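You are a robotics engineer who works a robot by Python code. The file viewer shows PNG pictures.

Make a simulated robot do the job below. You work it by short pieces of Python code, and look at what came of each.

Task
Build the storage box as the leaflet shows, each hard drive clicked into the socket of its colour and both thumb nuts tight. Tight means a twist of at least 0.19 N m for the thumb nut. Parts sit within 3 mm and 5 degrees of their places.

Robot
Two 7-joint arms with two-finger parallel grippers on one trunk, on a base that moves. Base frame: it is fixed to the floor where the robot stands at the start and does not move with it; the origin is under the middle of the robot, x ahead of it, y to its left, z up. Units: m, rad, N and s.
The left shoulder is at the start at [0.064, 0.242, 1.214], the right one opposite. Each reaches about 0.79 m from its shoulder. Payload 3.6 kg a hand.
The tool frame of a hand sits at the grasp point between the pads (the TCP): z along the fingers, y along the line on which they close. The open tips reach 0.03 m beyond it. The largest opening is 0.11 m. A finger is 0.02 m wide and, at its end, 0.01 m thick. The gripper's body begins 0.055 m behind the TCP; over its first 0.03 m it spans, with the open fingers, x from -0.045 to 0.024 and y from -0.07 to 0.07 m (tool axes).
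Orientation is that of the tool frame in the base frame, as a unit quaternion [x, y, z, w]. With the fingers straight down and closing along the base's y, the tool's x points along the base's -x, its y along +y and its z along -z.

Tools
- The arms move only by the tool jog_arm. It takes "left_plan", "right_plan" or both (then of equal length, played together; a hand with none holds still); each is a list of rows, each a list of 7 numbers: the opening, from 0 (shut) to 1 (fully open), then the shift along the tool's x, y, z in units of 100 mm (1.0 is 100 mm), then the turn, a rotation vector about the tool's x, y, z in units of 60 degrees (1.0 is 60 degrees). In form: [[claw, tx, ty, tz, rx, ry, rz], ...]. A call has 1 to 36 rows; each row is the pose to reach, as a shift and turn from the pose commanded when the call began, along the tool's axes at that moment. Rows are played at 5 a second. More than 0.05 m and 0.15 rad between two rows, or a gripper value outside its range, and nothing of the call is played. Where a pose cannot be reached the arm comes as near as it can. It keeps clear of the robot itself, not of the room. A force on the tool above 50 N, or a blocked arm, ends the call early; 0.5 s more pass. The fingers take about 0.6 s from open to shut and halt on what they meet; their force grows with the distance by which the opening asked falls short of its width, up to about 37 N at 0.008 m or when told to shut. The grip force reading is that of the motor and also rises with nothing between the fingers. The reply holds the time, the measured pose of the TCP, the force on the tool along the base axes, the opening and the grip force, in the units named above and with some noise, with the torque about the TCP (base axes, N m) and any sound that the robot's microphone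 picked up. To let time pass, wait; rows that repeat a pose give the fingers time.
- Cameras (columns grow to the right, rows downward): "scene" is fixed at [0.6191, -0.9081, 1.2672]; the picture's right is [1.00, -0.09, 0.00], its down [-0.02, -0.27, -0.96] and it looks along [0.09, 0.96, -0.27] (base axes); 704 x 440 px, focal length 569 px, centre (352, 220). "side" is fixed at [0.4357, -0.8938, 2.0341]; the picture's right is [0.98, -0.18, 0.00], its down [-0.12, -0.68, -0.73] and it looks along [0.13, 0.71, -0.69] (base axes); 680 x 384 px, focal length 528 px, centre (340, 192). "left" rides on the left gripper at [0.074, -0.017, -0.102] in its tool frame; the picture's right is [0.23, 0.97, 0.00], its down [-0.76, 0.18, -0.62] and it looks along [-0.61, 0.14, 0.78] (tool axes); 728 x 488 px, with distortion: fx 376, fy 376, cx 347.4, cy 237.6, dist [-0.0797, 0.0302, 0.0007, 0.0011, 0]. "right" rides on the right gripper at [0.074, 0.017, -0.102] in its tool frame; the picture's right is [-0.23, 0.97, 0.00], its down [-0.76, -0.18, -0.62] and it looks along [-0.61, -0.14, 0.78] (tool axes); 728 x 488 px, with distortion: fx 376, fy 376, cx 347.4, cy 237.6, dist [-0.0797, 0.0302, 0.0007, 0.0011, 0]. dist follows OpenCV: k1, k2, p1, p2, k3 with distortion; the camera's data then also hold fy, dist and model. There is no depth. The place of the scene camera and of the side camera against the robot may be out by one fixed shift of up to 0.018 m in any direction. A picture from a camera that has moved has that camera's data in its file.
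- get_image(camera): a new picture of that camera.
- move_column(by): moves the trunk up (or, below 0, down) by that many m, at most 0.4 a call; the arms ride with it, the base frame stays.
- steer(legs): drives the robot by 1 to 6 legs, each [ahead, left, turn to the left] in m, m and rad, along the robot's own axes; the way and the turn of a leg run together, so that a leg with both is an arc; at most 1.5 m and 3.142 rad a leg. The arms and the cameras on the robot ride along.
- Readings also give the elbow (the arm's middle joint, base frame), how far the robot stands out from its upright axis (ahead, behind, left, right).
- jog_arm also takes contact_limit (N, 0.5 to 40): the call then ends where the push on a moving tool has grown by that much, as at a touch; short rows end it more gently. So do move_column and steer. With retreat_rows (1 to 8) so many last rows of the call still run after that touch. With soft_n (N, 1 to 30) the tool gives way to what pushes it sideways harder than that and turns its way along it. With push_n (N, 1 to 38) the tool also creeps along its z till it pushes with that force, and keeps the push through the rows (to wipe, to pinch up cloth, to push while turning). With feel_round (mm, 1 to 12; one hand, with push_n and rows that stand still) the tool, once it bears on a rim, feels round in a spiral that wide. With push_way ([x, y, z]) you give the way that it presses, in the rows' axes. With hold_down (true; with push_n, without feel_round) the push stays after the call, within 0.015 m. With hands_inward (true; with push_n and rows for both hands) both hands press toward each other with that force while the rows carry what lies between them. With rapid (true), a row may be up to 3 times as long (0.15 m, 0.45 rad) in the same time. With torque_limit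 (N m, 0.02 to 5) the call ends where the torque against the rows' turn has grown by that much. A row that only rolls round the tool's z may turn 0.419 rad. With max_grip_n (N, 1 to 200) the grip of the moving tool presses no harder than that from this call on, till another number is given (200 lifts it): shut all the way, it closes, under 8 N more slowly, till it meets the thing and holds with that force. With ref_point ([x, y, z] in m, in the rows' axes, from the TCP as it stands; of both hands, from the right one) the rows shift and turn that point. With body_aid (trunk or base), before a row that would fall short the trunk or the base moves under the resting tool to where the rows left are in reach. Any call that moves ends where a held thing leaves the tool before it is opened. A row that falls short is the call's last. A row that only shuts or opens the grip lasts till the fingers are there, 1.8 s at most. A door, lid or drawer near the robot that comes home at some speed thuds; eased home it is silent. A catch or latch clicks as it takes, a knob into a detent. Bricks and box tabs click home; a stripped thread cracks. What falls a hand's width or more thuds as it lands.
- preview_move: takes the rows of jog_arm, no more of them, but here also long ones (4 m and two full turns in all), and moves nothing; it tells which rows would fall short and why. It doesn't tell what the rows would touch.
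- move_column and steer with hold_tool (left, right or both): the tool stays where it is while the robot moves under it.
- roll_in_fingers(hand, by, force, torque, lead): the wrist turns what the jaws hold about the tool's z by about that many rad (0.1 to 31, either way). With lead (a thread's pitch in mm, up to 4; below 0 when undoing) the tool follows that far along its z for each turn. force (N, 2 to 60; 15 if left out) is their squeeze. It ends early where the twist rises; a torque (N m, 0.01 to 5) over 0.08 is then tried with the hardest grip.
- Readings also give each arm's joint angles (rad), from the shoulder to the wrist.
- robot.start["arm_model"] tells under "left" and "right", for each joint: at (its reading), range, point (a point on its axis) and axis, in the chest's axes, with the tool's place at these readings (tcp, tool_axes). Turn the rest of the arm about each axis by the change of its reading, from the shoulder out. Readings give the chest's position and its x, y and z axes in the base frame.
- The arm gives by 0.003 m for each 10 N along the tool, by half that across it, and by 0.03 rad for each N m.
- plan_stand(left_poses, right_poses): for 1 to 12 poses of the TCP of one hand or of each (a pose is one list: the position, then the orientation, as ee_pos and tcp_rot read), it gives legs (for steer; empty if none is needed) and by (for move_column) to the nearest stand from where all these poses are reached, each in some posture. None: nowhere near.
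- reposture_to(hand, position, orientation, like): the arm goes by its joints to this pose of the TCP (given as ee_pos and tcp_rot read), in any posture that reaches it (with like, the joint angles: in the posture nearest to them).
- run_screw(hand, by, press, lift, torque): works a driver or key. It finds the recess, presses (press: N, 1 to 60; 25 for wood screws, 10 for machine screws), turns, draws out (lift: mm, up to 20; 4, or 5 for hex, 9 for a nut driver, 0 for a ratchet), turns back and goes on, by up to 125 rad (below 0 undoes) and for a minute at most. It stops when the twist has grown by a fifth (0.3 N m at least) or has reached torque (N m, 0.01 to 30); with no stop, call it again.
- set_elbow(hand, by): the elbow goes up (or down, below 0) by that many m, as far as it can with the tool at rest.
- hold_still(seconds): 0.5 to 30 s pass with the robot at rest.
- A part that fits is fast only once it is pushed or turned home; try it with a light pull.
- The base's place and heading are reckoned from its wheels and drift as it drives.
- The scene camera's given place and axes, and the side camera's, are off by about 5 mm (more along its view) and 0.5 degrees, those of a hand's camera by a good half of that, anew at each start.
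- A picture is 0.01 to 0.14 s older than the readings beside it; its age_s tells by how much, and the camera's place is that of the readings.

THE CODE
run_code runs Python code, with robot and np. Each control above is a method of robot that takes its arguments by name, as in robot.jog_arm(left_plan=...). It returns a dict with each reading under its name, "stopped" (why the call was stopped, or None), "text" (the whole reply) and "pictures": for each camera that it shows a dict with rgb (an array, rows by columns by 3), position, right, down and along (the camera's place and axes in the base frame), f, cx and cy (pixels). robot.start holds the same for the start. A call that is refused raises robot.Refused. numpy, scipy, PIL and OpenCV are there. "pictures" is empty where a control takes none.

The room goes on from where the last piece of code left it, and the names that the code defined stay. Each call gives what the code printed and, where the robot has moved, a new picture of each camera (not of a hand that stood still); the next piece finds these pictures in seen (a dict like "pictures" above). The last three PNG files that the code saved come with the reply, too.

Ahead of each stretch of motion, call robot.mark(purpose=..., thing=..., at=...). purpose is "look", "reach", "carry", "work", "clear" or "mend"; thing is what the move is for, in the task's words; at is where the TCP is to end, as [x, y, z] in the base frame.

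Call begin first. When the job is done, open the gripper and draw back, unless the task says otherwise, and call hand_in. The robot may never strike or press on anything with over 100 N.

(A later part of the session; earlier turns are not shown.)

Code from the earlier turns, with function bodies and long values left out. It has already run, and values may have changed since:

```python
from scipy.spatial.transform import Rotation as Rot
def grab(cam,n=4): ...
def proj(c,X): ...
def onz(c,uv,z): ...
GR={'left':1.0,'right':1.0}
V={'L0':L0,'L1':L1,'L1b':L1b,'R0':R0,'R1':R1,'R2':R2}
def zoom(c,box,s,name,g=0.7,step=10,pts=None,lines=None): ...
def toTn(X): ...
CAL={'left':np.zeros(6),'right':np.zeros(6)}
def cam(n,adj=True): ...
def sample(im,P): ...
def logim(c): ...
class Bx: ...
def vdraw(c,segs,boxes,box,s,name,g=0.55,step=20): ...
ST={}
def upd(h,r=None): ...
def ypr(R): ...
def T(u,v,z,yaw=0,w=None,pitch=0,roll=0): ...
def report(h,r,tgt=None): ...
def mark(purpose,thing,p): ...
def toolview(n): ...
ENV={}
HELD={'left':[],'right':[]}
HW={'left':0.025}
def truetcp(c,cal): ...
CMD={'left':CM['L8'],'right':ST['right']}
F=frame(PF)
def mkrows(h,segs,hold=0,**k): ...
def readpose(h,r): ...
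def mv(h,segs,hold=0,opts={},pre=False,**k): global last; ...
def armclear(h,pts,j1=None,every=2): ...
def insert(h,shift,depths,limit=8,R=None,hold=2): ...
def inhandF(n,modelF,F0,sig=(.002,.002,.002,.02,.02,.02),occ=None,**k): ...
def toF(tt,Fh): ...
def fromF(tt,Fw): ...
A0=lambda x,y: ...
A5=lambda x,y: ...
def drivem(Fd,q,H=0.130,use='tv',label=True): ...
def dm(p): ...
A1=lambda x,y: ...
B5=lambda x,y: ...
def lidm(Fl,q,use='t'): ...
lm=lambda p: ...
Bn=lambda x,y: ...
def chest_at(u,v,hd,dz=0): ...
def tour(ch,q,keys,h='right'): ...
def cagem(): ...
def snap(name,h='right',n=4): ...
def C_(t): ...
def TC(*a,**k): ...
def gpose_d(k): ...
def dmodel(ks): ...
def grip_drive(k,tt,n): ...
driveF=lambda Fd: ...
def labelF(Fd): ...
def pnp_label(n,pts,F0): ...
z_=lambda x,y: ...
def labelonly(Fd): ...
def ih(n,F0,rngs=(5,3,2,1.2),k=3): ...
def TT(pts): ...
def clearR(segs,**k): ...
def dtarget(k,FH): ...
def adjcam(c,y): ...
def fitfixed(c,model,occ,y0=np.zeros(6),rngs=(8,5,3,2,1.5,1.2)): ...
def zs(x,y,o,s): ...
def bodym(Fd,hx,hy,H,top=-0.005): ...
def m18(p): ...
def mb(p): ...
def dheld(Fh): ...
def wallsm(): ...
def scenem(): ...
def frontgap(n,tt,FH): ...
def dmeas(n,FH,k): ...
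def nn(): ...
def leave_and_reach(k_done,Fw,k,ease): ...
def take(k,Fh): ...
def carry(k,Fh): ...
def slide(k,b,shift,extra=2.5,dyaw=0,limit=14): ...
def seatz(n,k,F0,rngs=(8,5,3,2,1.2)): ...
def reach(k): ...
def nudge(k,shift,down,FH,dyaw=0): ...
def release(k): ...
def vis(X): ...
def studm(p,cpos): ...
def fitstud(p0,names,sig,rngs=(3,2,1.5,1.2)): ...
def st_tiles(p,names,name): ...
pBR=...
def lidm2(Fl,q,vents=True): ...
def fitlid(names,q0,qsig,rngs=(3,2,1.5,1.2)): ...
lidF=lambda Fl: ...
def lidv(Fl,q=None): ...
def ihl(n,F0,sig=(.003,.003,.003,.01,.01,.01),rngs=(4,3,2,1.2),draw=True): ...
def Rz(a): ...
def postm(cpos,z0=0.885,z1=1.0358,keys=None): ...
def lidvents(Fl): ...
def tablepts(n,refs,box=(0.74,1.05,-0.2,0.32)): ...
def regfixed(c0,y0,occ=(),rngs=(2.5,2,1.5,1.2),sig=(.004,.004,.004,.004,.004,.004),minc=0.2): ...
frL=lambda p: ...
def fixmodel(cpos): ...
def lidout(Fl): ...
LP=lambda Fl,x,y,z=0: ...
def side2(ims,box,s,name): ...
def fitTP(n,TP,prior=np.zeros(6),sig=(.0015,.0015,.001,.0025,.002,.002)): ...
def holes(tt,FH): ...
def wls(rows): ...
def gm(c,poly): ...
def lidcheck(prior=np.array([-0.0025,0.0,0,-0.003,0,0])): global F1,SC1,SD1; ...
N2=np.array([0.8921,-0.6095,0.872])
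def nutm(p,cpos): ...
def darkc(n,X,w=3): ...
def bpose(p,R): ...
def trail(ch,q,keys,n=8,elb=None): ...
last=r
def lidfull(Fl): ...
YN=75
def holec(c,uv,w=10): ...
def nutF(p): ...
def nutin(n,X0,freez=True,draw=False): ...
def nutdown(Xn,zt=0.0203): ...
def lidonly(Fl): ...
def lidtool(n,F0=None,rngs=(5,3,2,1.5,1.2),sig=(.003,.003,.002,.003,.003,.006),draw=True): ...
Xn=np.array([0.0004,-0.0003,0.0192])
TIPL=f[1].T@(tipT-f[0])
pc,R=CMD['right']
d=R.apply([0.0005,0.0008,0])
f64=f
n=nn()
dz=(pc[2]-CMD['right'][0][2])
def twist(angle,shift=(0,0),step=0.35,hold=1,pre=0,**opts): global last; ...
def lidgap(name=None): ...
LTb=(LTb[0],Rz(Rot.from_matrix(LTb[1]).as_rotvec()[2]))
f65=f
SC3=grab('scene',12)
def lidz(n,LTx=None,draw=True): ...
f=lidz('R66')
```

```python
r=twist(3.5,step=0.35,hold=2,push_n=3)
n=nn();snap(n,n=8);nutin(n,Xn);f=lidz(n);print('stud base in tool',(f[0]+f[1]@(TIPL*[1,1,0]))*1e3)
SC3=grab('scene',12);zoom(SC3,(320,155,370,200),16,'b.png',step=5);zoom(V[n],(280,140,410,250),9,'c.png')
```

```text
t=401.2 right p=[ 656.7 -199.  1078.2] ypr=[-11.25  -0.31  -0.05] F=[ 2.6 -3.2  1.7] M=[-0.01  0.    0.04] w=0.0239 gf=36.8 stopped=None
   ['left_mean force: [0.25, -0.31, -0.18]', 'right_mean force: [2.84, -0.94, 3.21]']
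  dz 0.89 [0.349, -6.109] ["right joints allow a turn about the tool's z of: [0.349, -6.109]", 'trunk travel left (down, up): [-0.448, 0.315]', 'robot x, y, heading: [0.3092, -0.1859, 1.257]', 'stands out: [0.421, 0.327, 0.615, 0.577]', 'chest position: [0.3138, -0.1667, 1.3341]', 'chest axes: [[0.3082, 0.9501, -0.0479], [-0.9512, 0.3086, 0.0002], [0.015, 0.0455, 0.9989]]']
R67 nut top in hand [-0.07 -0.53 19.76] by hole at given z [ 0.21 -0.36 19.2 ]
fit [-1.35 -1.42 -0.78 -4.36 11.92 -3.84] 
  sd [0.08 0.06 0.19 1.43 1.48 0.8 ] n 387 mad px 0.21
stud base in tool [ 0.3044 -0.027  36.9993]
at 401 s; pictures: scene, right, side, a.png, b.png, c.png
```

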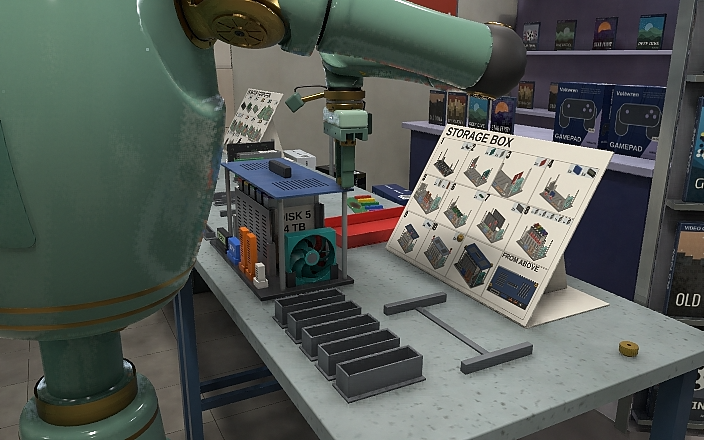

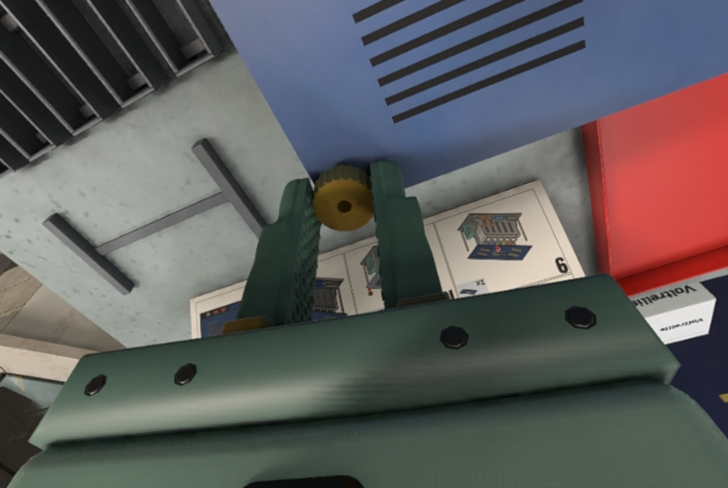

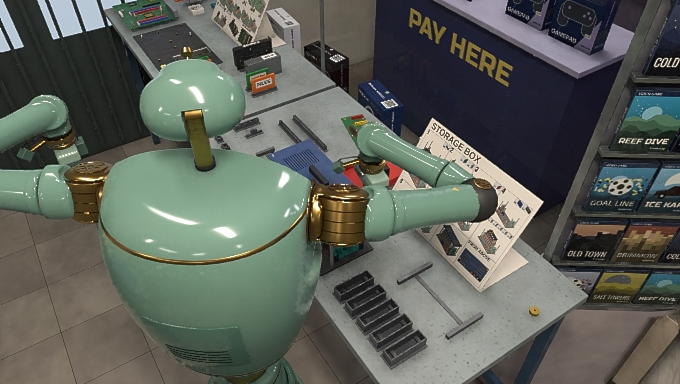

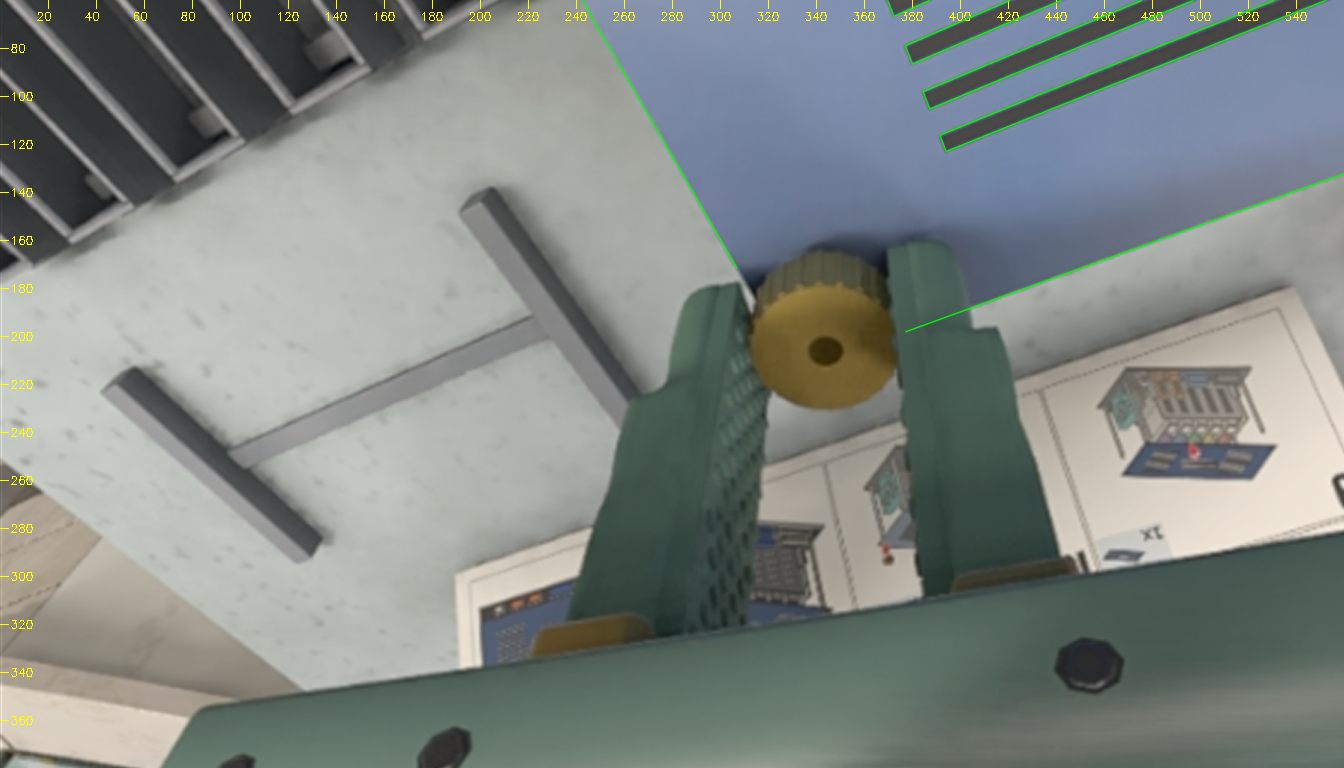

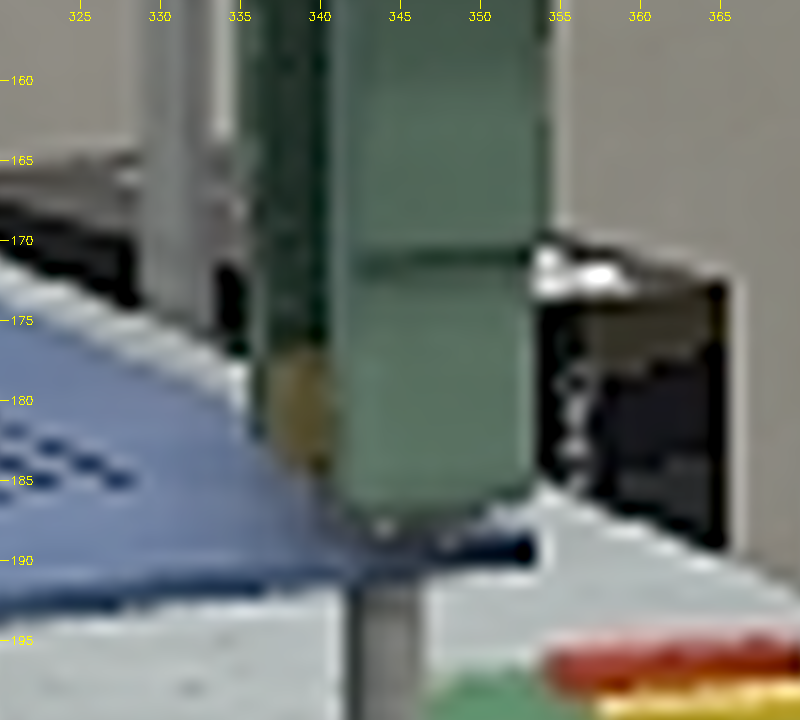

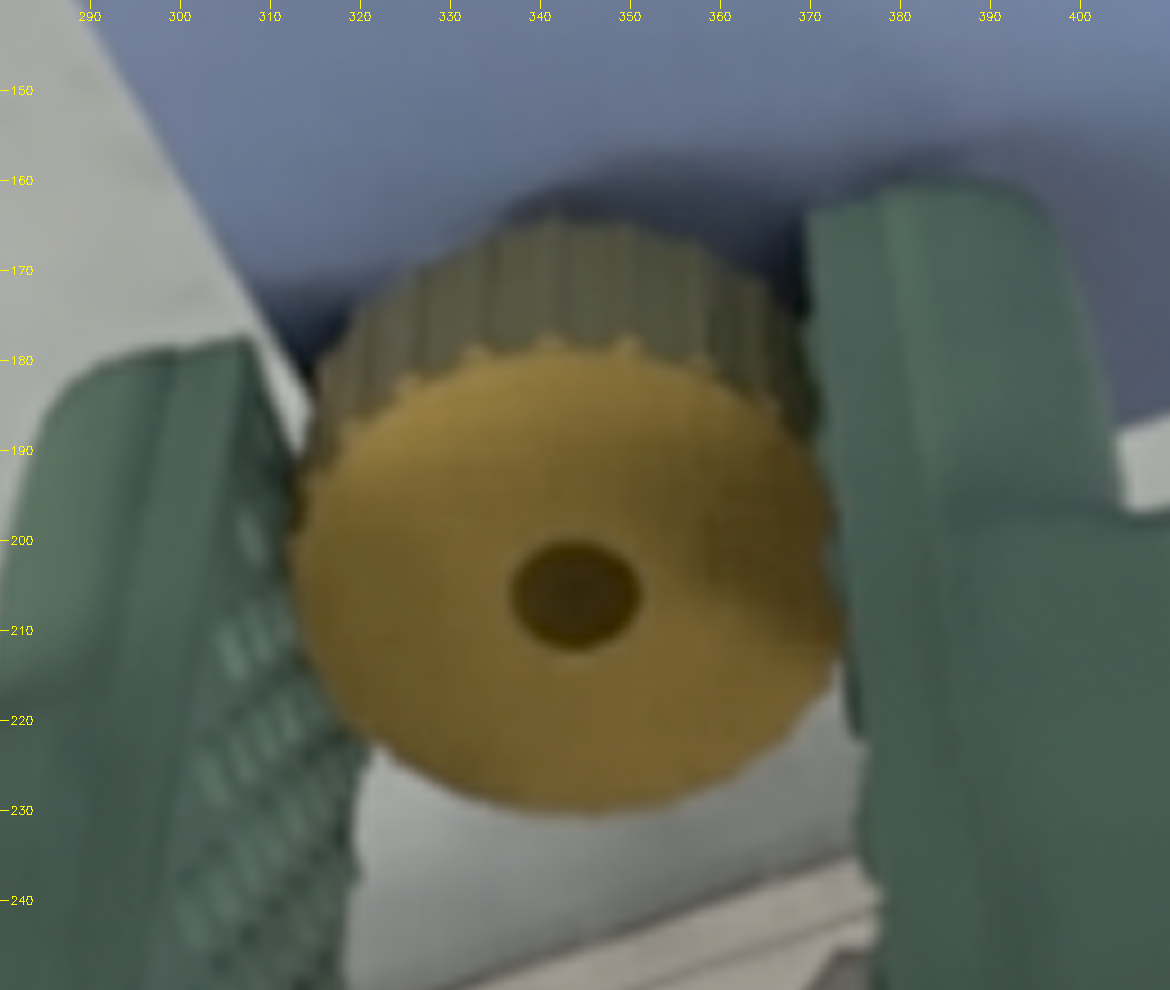

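```python
def roll(by,torque=0.26,lead=0.8,force=15):
    global last
    h='right';z0=ST[h][0][2];r=robot.roll_in_fingers(hand=h,by=by,force=force,torque=torque,lead=lead);last=r;upd(h);report(h,r);CMD[h]=readpose(h,r);GR[h]=r['right_width']/0.11
    print('  dz %.2f'%((ST[h][0][2]-z0)*1e3));print('\n'.join(l for l in r['text'].split('\n') if not l.startswith(('left','chest','stands','robot x','trunk'))));return r
r=roll(24)
n=nn();snap(n,n=8);Xq=nutin(n,Xn,draw=False);f=lidz(n);print('stud base in tool',(f[0]+f[1]@(TIPL*[1,1,0]))*1e3)
SC3=grab('scene',12);zoom(SC3,(320,155,370,200),16,'b.png',step=5);zoom(V[n],(280,140,410,250),9,'c.png')
```

```text
t=464.3 right p=[ 655.7 -197.8 1076.7] ypr=[-11.54   0.2    0.5 ] F=[ 0.7 -0.3  0.3] M=[ 0.   -0.02 -0.01] w=0.0379 gf=0.0 stopped=None
   ['left_mean force: [-0.03, 0.05, 0.01]', 'right_mean force: [0.08, -0.12, -0.45]', 'fingers rolled: 18.85', 'strokes: 7']
  dz -1.49
time_s: 464.3
right_ee_pos: [0.6812, 0.0726, 1.0742]
right_tcp_rot: [-0.099, 0.995, -0.006, -0.001]
right_wrist_force: [0.8, 0.0, 0.3]
right_mean force: [0.08, -0.12, -0.45]
right_moment: [0.01, -0.02, -0.01]
right_width: 0.0379
right_gripper_force: 0.0
right_joint angles: [1.368, 1.121, -1.522, 2.166, 1.953, -1.805, 2.674]
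right_elbow: [0.855, -0.1578, 1.2937]
fingers rolled: 18.85
strokes: 7
R68 nut top in hand [-0.26 -0.21 19.97] by hole at given z [ 0.14 -0.14 19.2 ]
fit [-0.39 -0.33 -1.23 -4.26 12.45 -3.25] 
  sd [0.08 0.06 0.21 1.44 1.52 0.82] n 386 mad px 0.22
stud base in tool [-0.1671  0.3184 35.1194]
at 464 s; pictures: scene, right, side, a.png, b.png, c.png
```

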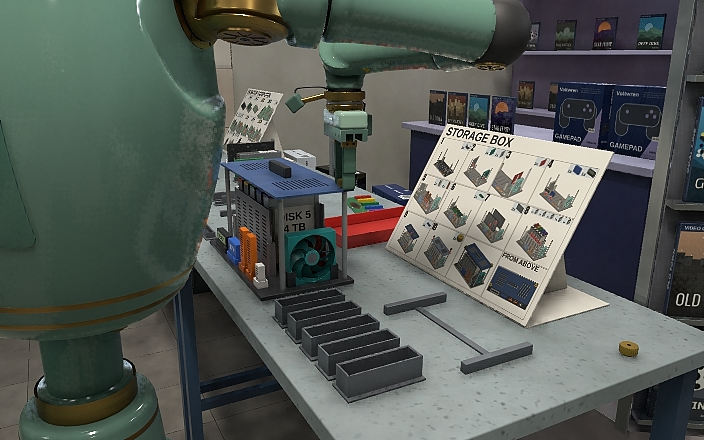

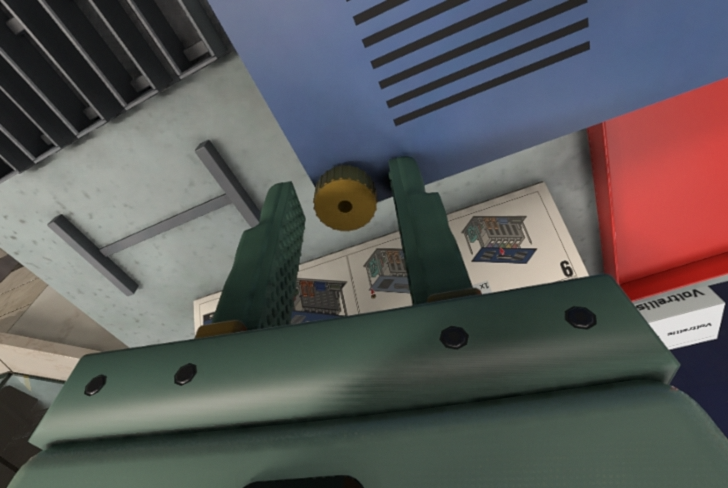

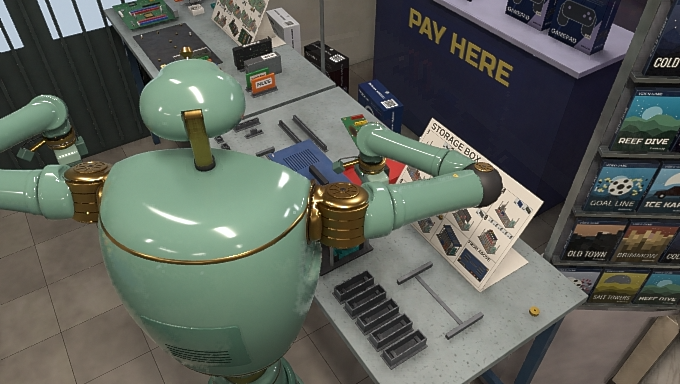

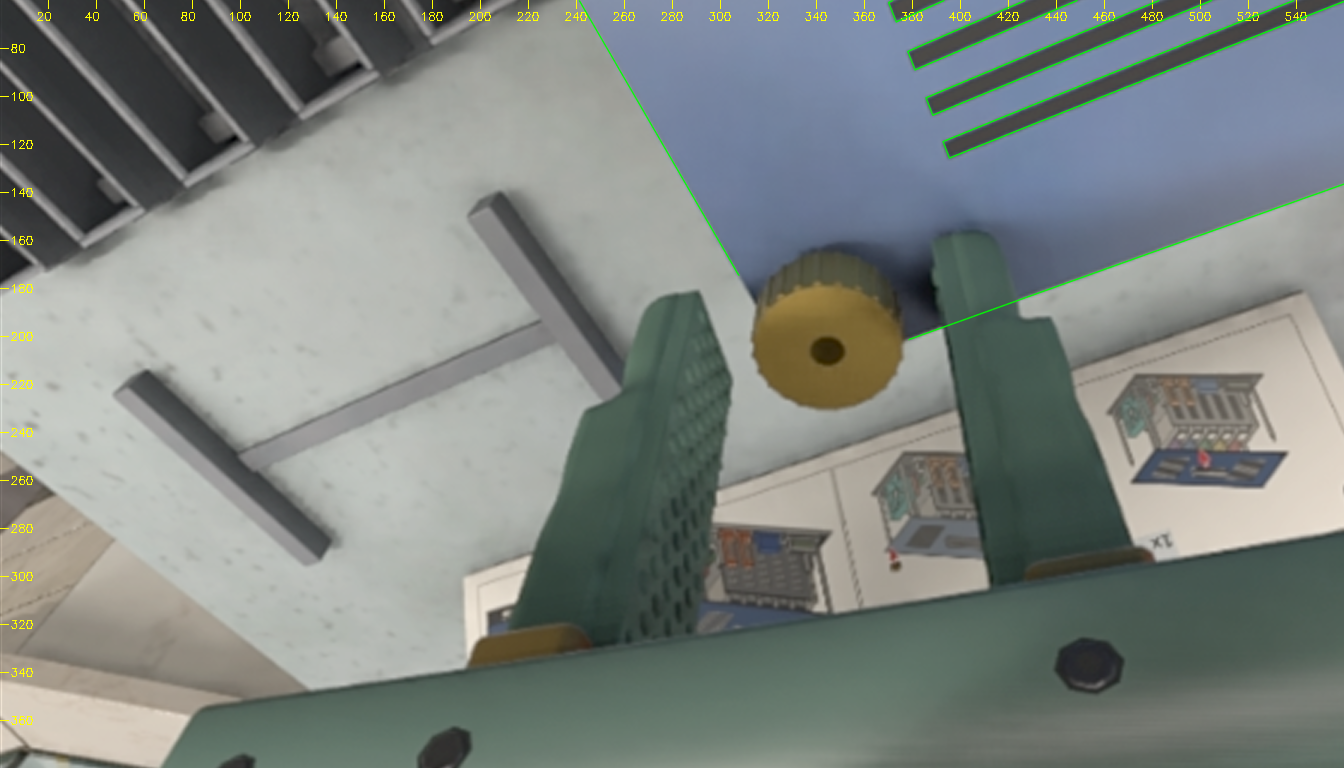

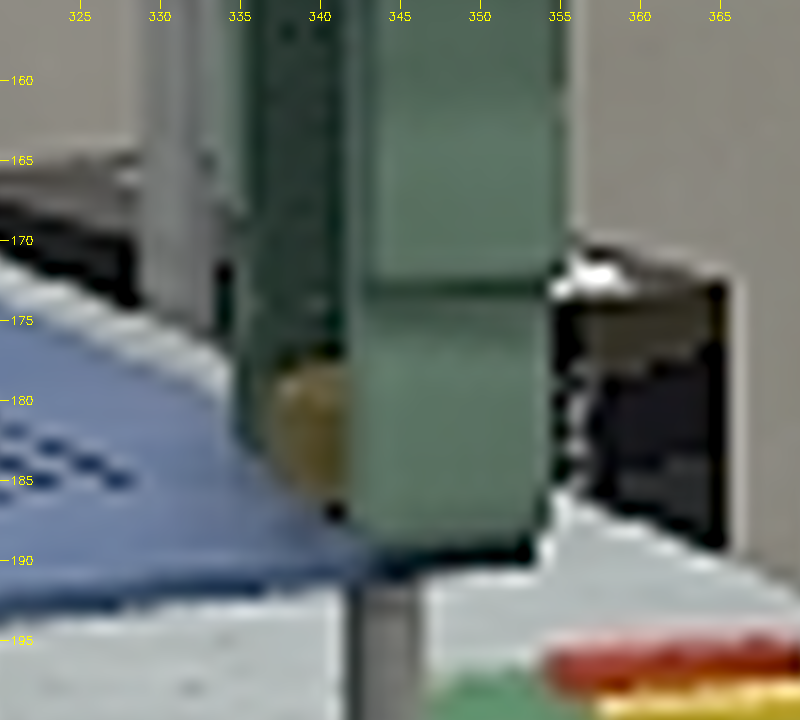

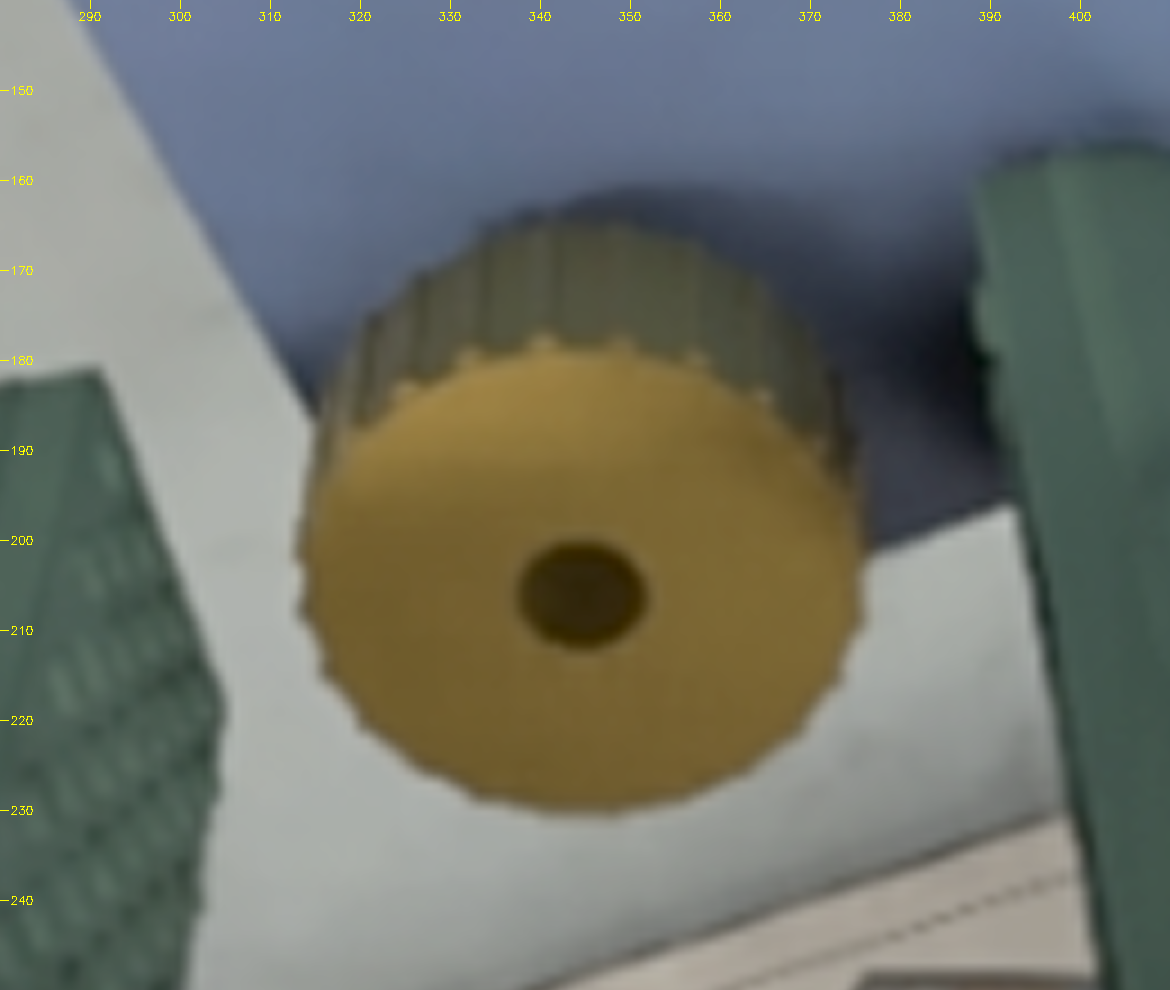

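```python
print([k for k in last.keys()])
r=roll(12)
n=nn();snap(n,n=8);Xq=nutin(n,Xn,draw=False);f=lidz(n,draw=False);print('stud base in tool',(f[0]+f[1]@(TIPL*[1,1,0]))*1e3)
SC3=grab('scene',12);zoom(SC3,(320,155,370,200),16,'b.png',step=5);zoom(V[n],(280,140,410,250),9,'c.png')
```

```text
['stopped', 'text', 'time_s', 'left_ee_pos', 'left_tcp_rot', 'left_wrist_force', 'left_mean force', 'left_moment', 'left_width', 'left_gripper_force', 'left_joint angles', 'left_elbow', 'right_ee_pos', 'right_tcp_rot', 'right_wrist_force', 'right_mean force', 'right_moment', 'right_width', 'right_gripper_force', 'right_joint angles', 'right_elbow', 'trunk travel left (down, up)', 'robot x, y, heading', 'stands out', 'chest position', 'chest axes', 'fingers rolled', 'strokes', 'pictures']
t=504.7 right p=[ 654.6 -197.  1075.5] ypr=[111.23   0.99  -0.39] F=[0.  0.  0.3] M=[ 0.04 -0.01  0.03] w=0.0376 gf=0.1 stopped=the twist at the wrist rose to the torque asked for
   ['left_mean force: [-0.06, 0.14, 0.11]', 'right_mean force: [0.19, 0.02, 0.01]', 'fingers rolled: 4.014', 'strokes: 5', 'stopped: the twist at the wrist rose to the torque asked for']
  dz -1.18
time_s: 504.7
right_ee_pos: [0.681, 0.0741, 1.0749]
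right_tcp_rot: [0.921, -0.389, 0.007, 0.005]
right_wrist_force: [0.0, 0.0, 0.3]
right_mean force: [0.19, 0.02, 0.01]
right_moment: [0.04, 0.01, 0.03]
right_width: 0.0376
right_gripper_force: 0.1
right_joint angles: [1.237, 1.103, -1.368, 2.162, 1.97, -1.904, 0.571]
right_elbow: [0.8484, -0.1567, 1.2782]
fingers rolled: 4.014
strokes: 5
stopped: the twist at the wrist rose to the torque asked for
R69 nut top in hand [ 1.27  0.05 18.34] by hole at given z [ 0.88 -0.15 19.2 ]
fit [ 0.54 -0.14 -0.43  6.7  -1.9   2.18] 
  sd [0.19 0.19 0.38 2.36 2.81 1.56] n 235 mad px 0.24
stud base in tool [ 0.5431 -0.1149 33.3883]
at 505 s; pictures: scene, right, side, b.png, c.png
```

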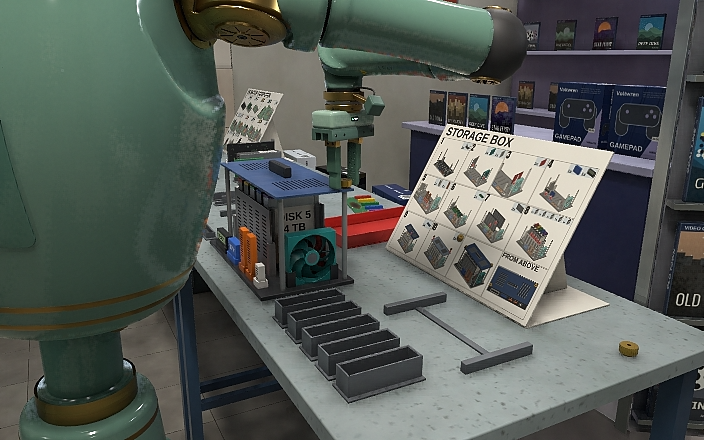

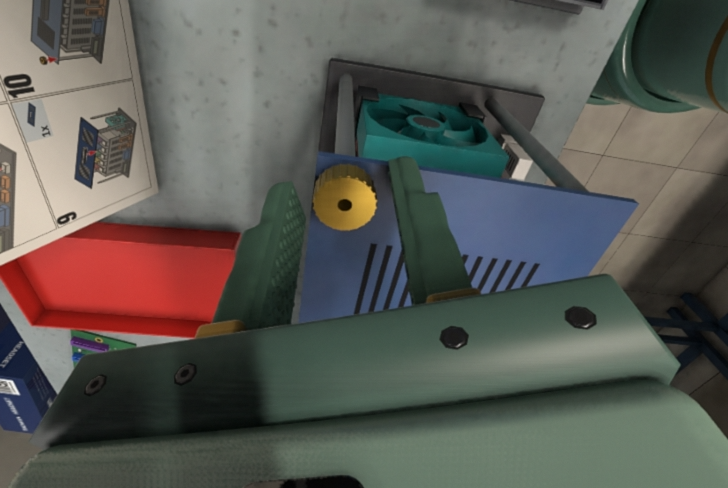

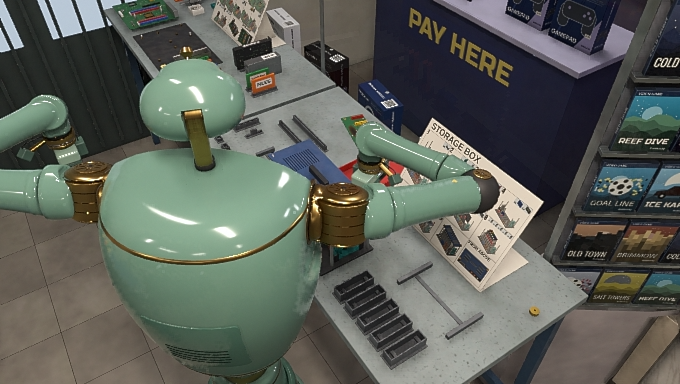

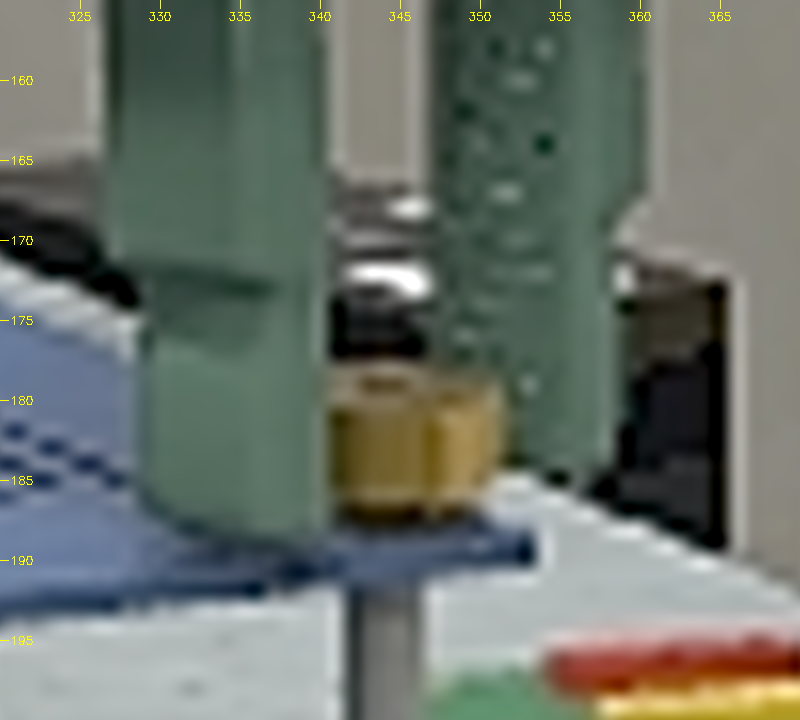

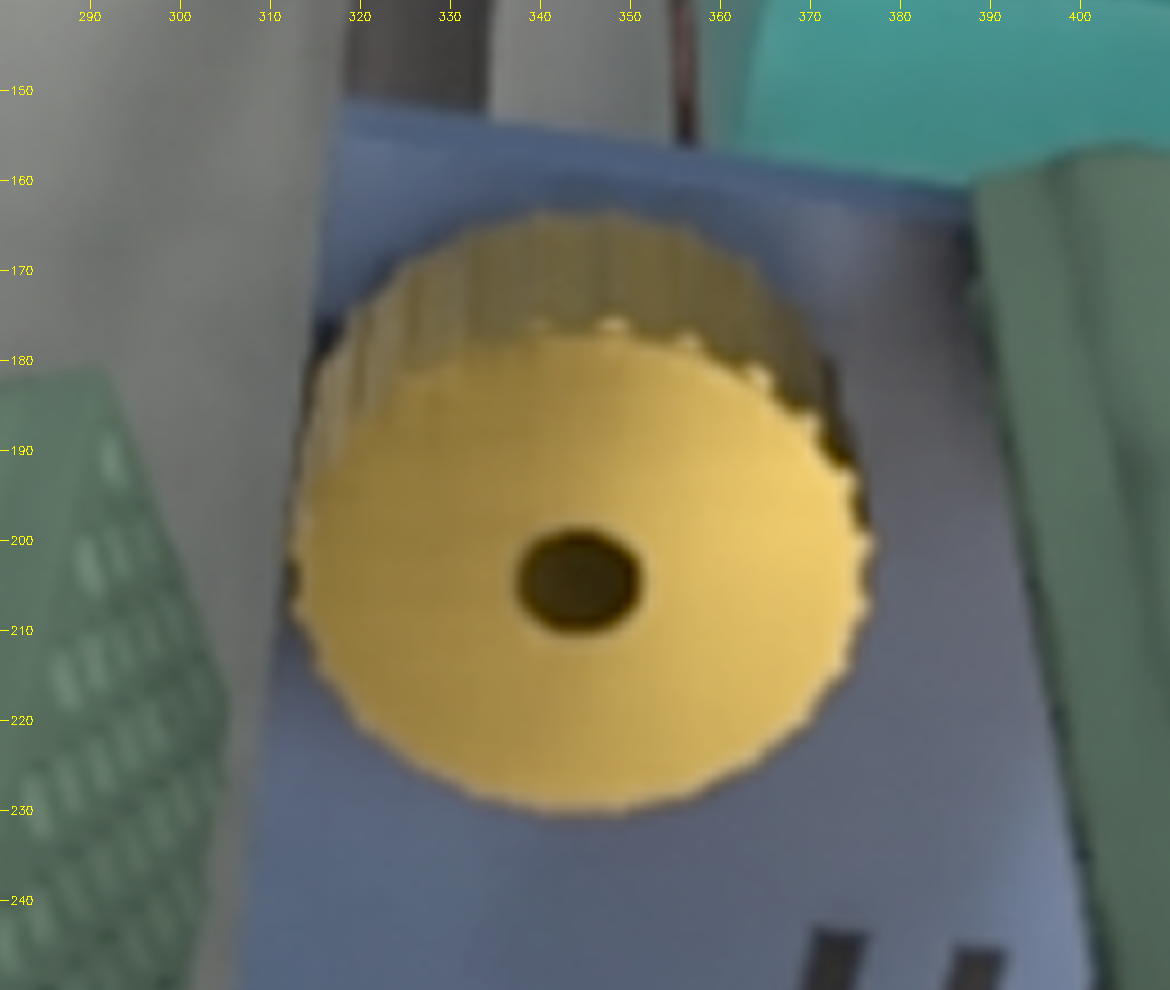

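```python
def ridge(n,X):
    """phase of the knurl ridges round the nut's top, as an angle in the table frame (rad, period 2pi/24)"""
    c=toolview(n);a=np.linspace(-0.9,0.9,240);out=[]
    P=proj(c,np.c_[X[0]+0.01215*np.cos(a),X[1]+0.01215*np.sin(a),np.full_like(a,X[2])]);pr=sample(logim(V[n]),P)[:,0];pr=pr-np.polyval(np.polyfit(a,pr,4),a)
    z=(pr*np.hanning(len(a))*np.exp(1j*24*a)).sum();ph=np.angle(z)/24;yaw=np.radians(ypr(truetcp(cam(n,False),CAL['right'])[1])[0]);return ph,(yaw-ph)%(2*np.pi/24),abs(z)
print(ridge('R69',Xq))
r=mv('right',[0.0],hold=1);print(r['right_moment']);y0=ypr(ST['right'][1])[0]
r=twist(0.15,step=0.015,hold=0,torque_limit=0.24);print(r['right_moment'],'turned',np.radians(y0-ypr(ST['right'][1])[0]))
g=robot.get_image(camera='right');print([k for k in g if k!='pictures'])
n=nn();snap(n,n=8);X2=nutin(n,Xq);print(ridge(n,X2))
```

```text
(np.float64(0.0918432554352037), np.float64(0.01697657848306361), np.float64(19.94306953599786))
t=505.5 right p=[ 654.5 -197.2 1075.7] ypr=[111.24   1.    -0.4 ] F=[0.6 0.8 0.3] M=[0.04 0.03 0.04] w=0.0239 gf=37.3 stopped=None
   miss mm=[-0.69  0.22  0.5 ] mrad=[-0.2  0.2  0. ] ee-cam=[ 1.2 -0.9 -0.6]
   ['left_mean force: [0.03, -0.12, -0.08]', 'right_mean force: [-0.14, 0.73, -0.29]']
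[0.03, 0.04, 0.04]
t=506.5 right p=[ 655.2 -196.9 1075.5] ypr=[110.76   1.01  -0.3 ] F=[-0.2 -1.3  1.8] M=[ 0.01  0.02 -0.09] w=0.0238 gf=37.3 stopped=stopped in row 3 (right hand): the torque grew by the amount asked; the commanded pose is now the measured one
   ['stopped in row 3 (right hand): the torque grew by the amount asked; the commanded pose is now the measured one']
  dz -0.18 [2.443, -4.014] ['robot x, y, heading: [0.3092, -0.1859, 1.257]', 'stands out: [0.423, 0.327, 0.616, 0.574]', 'chest position: [0.3133, -0.1667, 1.3341]', 'chest axes: [[0.3083, 0.9501, -0.0478], [-0.9512, 0.3086, -0.0001], [0.0146, 0.0455, 0.9989]]', 'stopped in row 3 (right hand): the torque grew by the amount asked; the commanded pose is now the measured one']
[0.0, 0.02, -0.09] turned 0.008349953399615695
['stopped', 'text', 'taken']
R70 nut top in hand [ 1.15 -0.15 18.62] by hole at given z [ 1.49 -0.19 18.34]
(np.float64(0.10225904558888), np.float64(0.2600176034474041), np.float64(14.593892332620234))
at 507 s; pictures: scene, right, side
```

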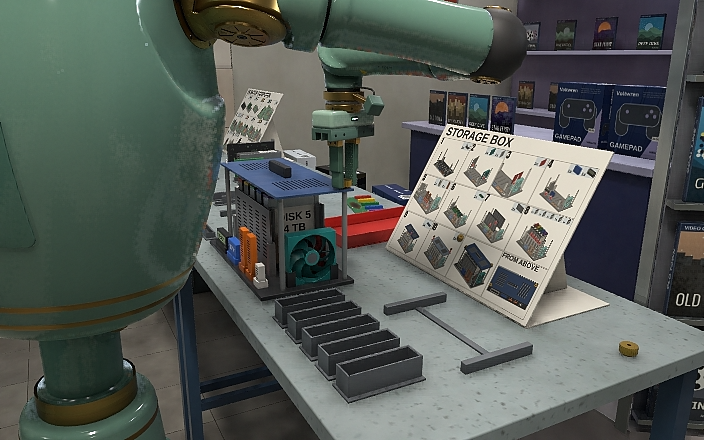

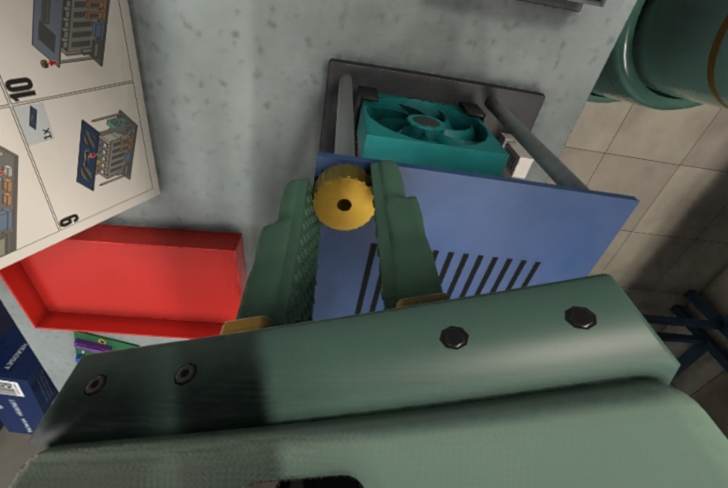

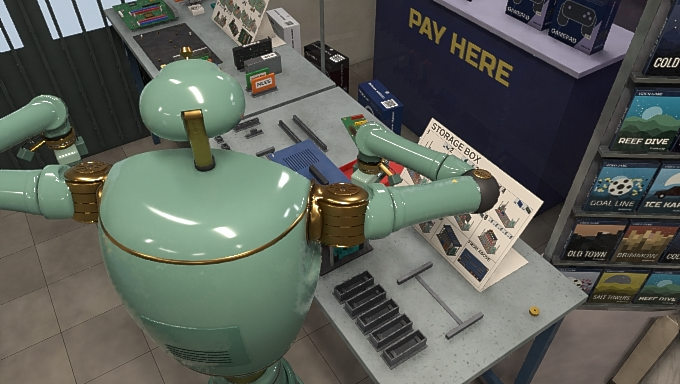

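```python
HELD['right']=[];HW['right']=0;ENV['nutBR']=[Bx(np.r_[pBR[:2],1.0463],[.012,.012,.0075],np.eye(3),'','')]
pc,R=CMD['right'];mark('clear','thumb nut',pc+[0,0,0.03])
r=mv('right',[0.042],hold=1)
OFF2=np.array([0.0027,0.0046,-0.0005]);gN=np.array([N2[0],N2[1],0.8733+0.0200])-OFF2
sN=[[(pc+[0,0,0.03],R,.042),T(0.69,-0.29,1.125,102,.043),T(0.775,-0.47,1.085,88,.044),T(gN[0]-0.025,gN[1]+0.012,0.99,YN+2,.044),T(gN[0],gN[1],0.945,YN,.044),T(gN[0],gN[1],gN[2]+0.018,YN,.044)]]
cl=clearR(sN,top=6);rows,pts=mkrows('right',sN,vmax=0.04);ac=armclear('right',TT(pts));ok=mv('right',sN,pre=True,vmax=0.04)
if ok and ac>0.03 and r['right_width']>0.038:
    mark('reach','thumb nut',gN);r=mv('right',sN,vmax=0.04,hold=1);print(r['right_joint angles'],toTn(r['right_elbow']))
    n=nn();snap(n,n=8);zoom(V[n],(230,100,470,280),5,'a.png',g=0.7)
```

```text
t=507.3 right p=[ 655.3 -196.6 1075.2] ypr=[110.8    1.02  -0.31] F=[ 0.3  0.4 -0.3] M=[0.   0.   0.01] w=0.0416 gf=0.1 stopped=None
   miss mm=[-0.15  0.88 -0.1 ] mrad=[-0.2  0.2  0.8] ee-cam=[ 0.5 -1.1 -0.5]
   ['left_mean force: [-0.04, -0.24, 0.2]', 'right_mean force: [-0.19, 0.01, 0.21]']
clearance: [(('tip', 'nutBR'), np.float64(2.2), 0), (('tip', 'lidS'), np.float64(7.6), 0), (('tip', 'posts'), np.float64(14.3), 0), (('finger', 'nutBR'), np.float64(20.5), 0), (('tip', 'table'), np.float64(21.1), 24)]
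arm clearance 84 ('leaflet', 17) end q [ 1.13  1.49 -2.12  0.95  2.55 -0.88 -1.07] elbow [ 0.677 -0.593  1.296]
18 every row is in reach
t=511.4 right p=[ 890.7 -614.6  911.7] ypr=[75.44  0.04  0.05] F=[0.1 0.5 0.4] M=[-0.01  0.04 -0.01] w=0.0436 gf=0.0 stopped=None
   miss mm=[-0.35  0.36 -0.14] mrad=[-1.  -0.7  7.6] ee-cam=[ 1.6 -0.6 -1.2]
[1.075, 1.477, -2.068, 0.93, 2.559, -0.895, -1.089] [ 0.672  -0.5935  1.2923]
at 511 s; pictures: scene, right, side, a.png
```

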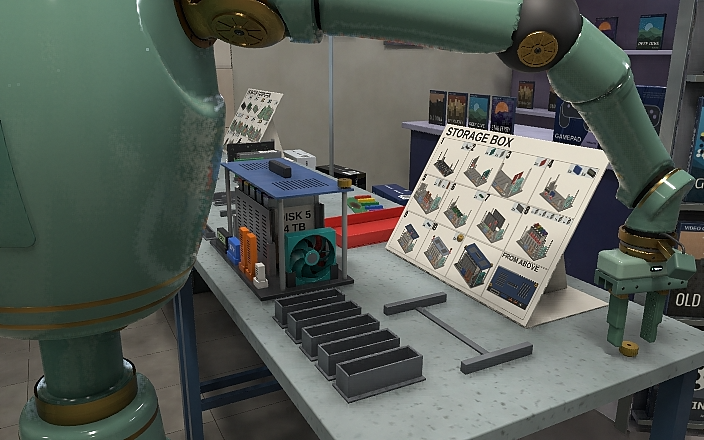

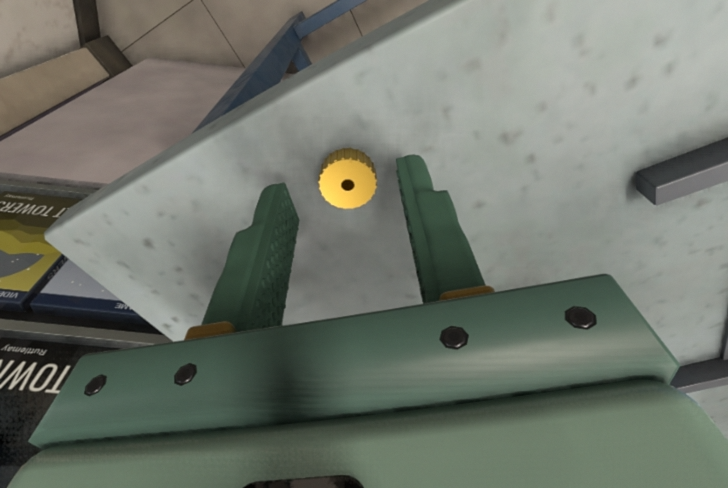

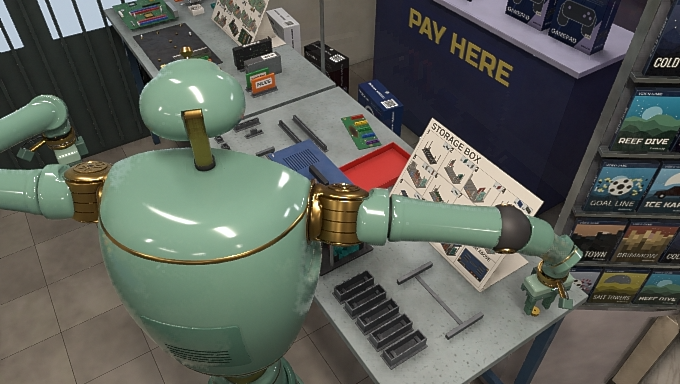

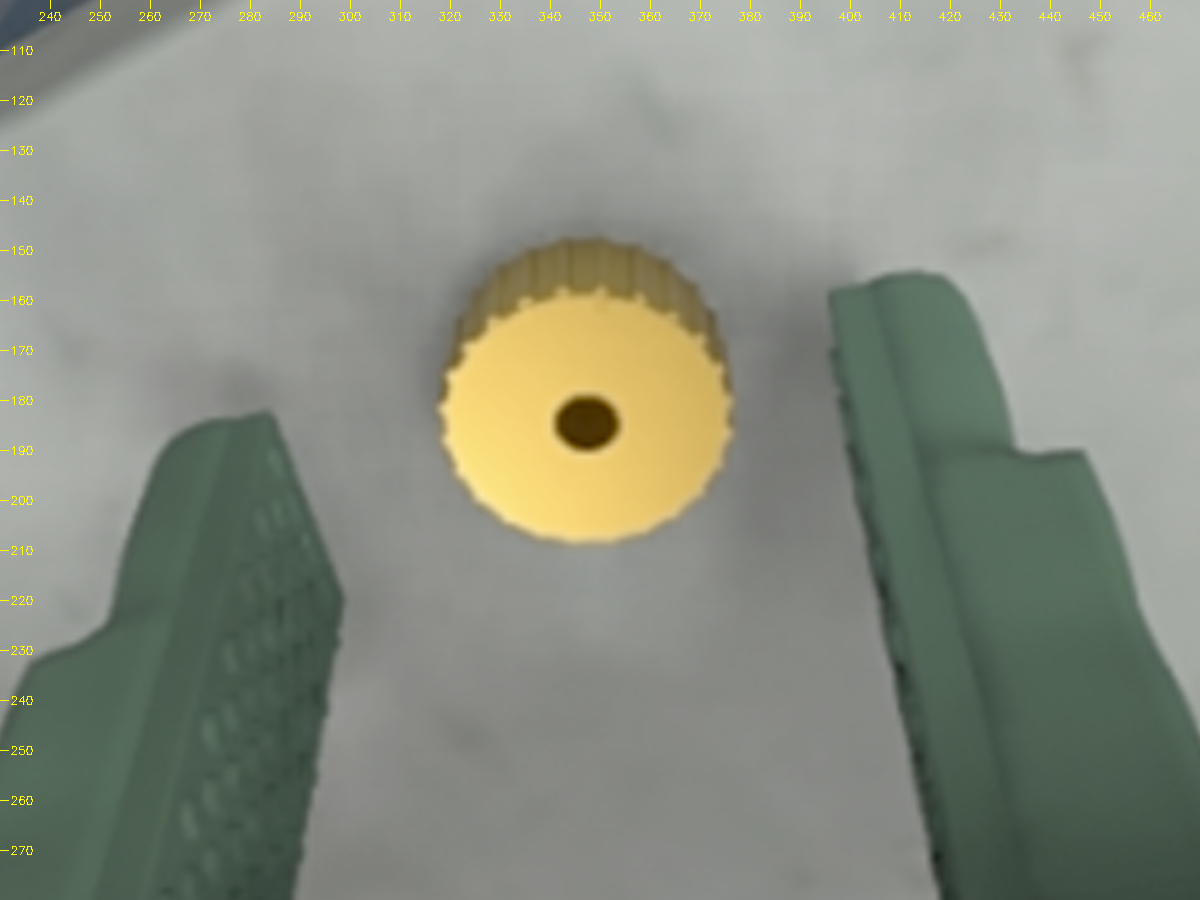

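```python
c=toolview(n);Xa=nutin(n,onz(c,(347.3,184.5),0.038));print(ST['right'][0][2]-0.0013-0.8733)
Xa=onz(c,holec(c,(347.3,184.5))[0],(Xa[2]+0.0375)/2);print(Xa*1e3)
Xa[1]-=0.0002
Xn=nutdown(Xa,zt=0.0203)
```

```text
R71 nut top in hand [-0.73  0.78 36.41] by hole at given z [-1.58  0.61 38.  ]
0.03706146024964507
[-0.9852  0.75   36.9553]
t=513.0 right p=[ 891.  -613.4  897.1] ypr=[75.11  0.05 -0.16] F=[-0.3 -1.5  0.2] M=[ 0.02 -0.03 -0.03] w=0.0351 gf=0.1 stopped=None
   miss mm=[0.9  0.26 1.95] mrad=[-0.   3.   1.9] ee-cam=[ 0.1 -0.5 -2.2]
R72 nut top in hand [ 1.38 -0.16 21.07] by hole at given z [ 1.94  0.02 20.3 ]
at 513 s; pictures: scene, right, side, a.png
```

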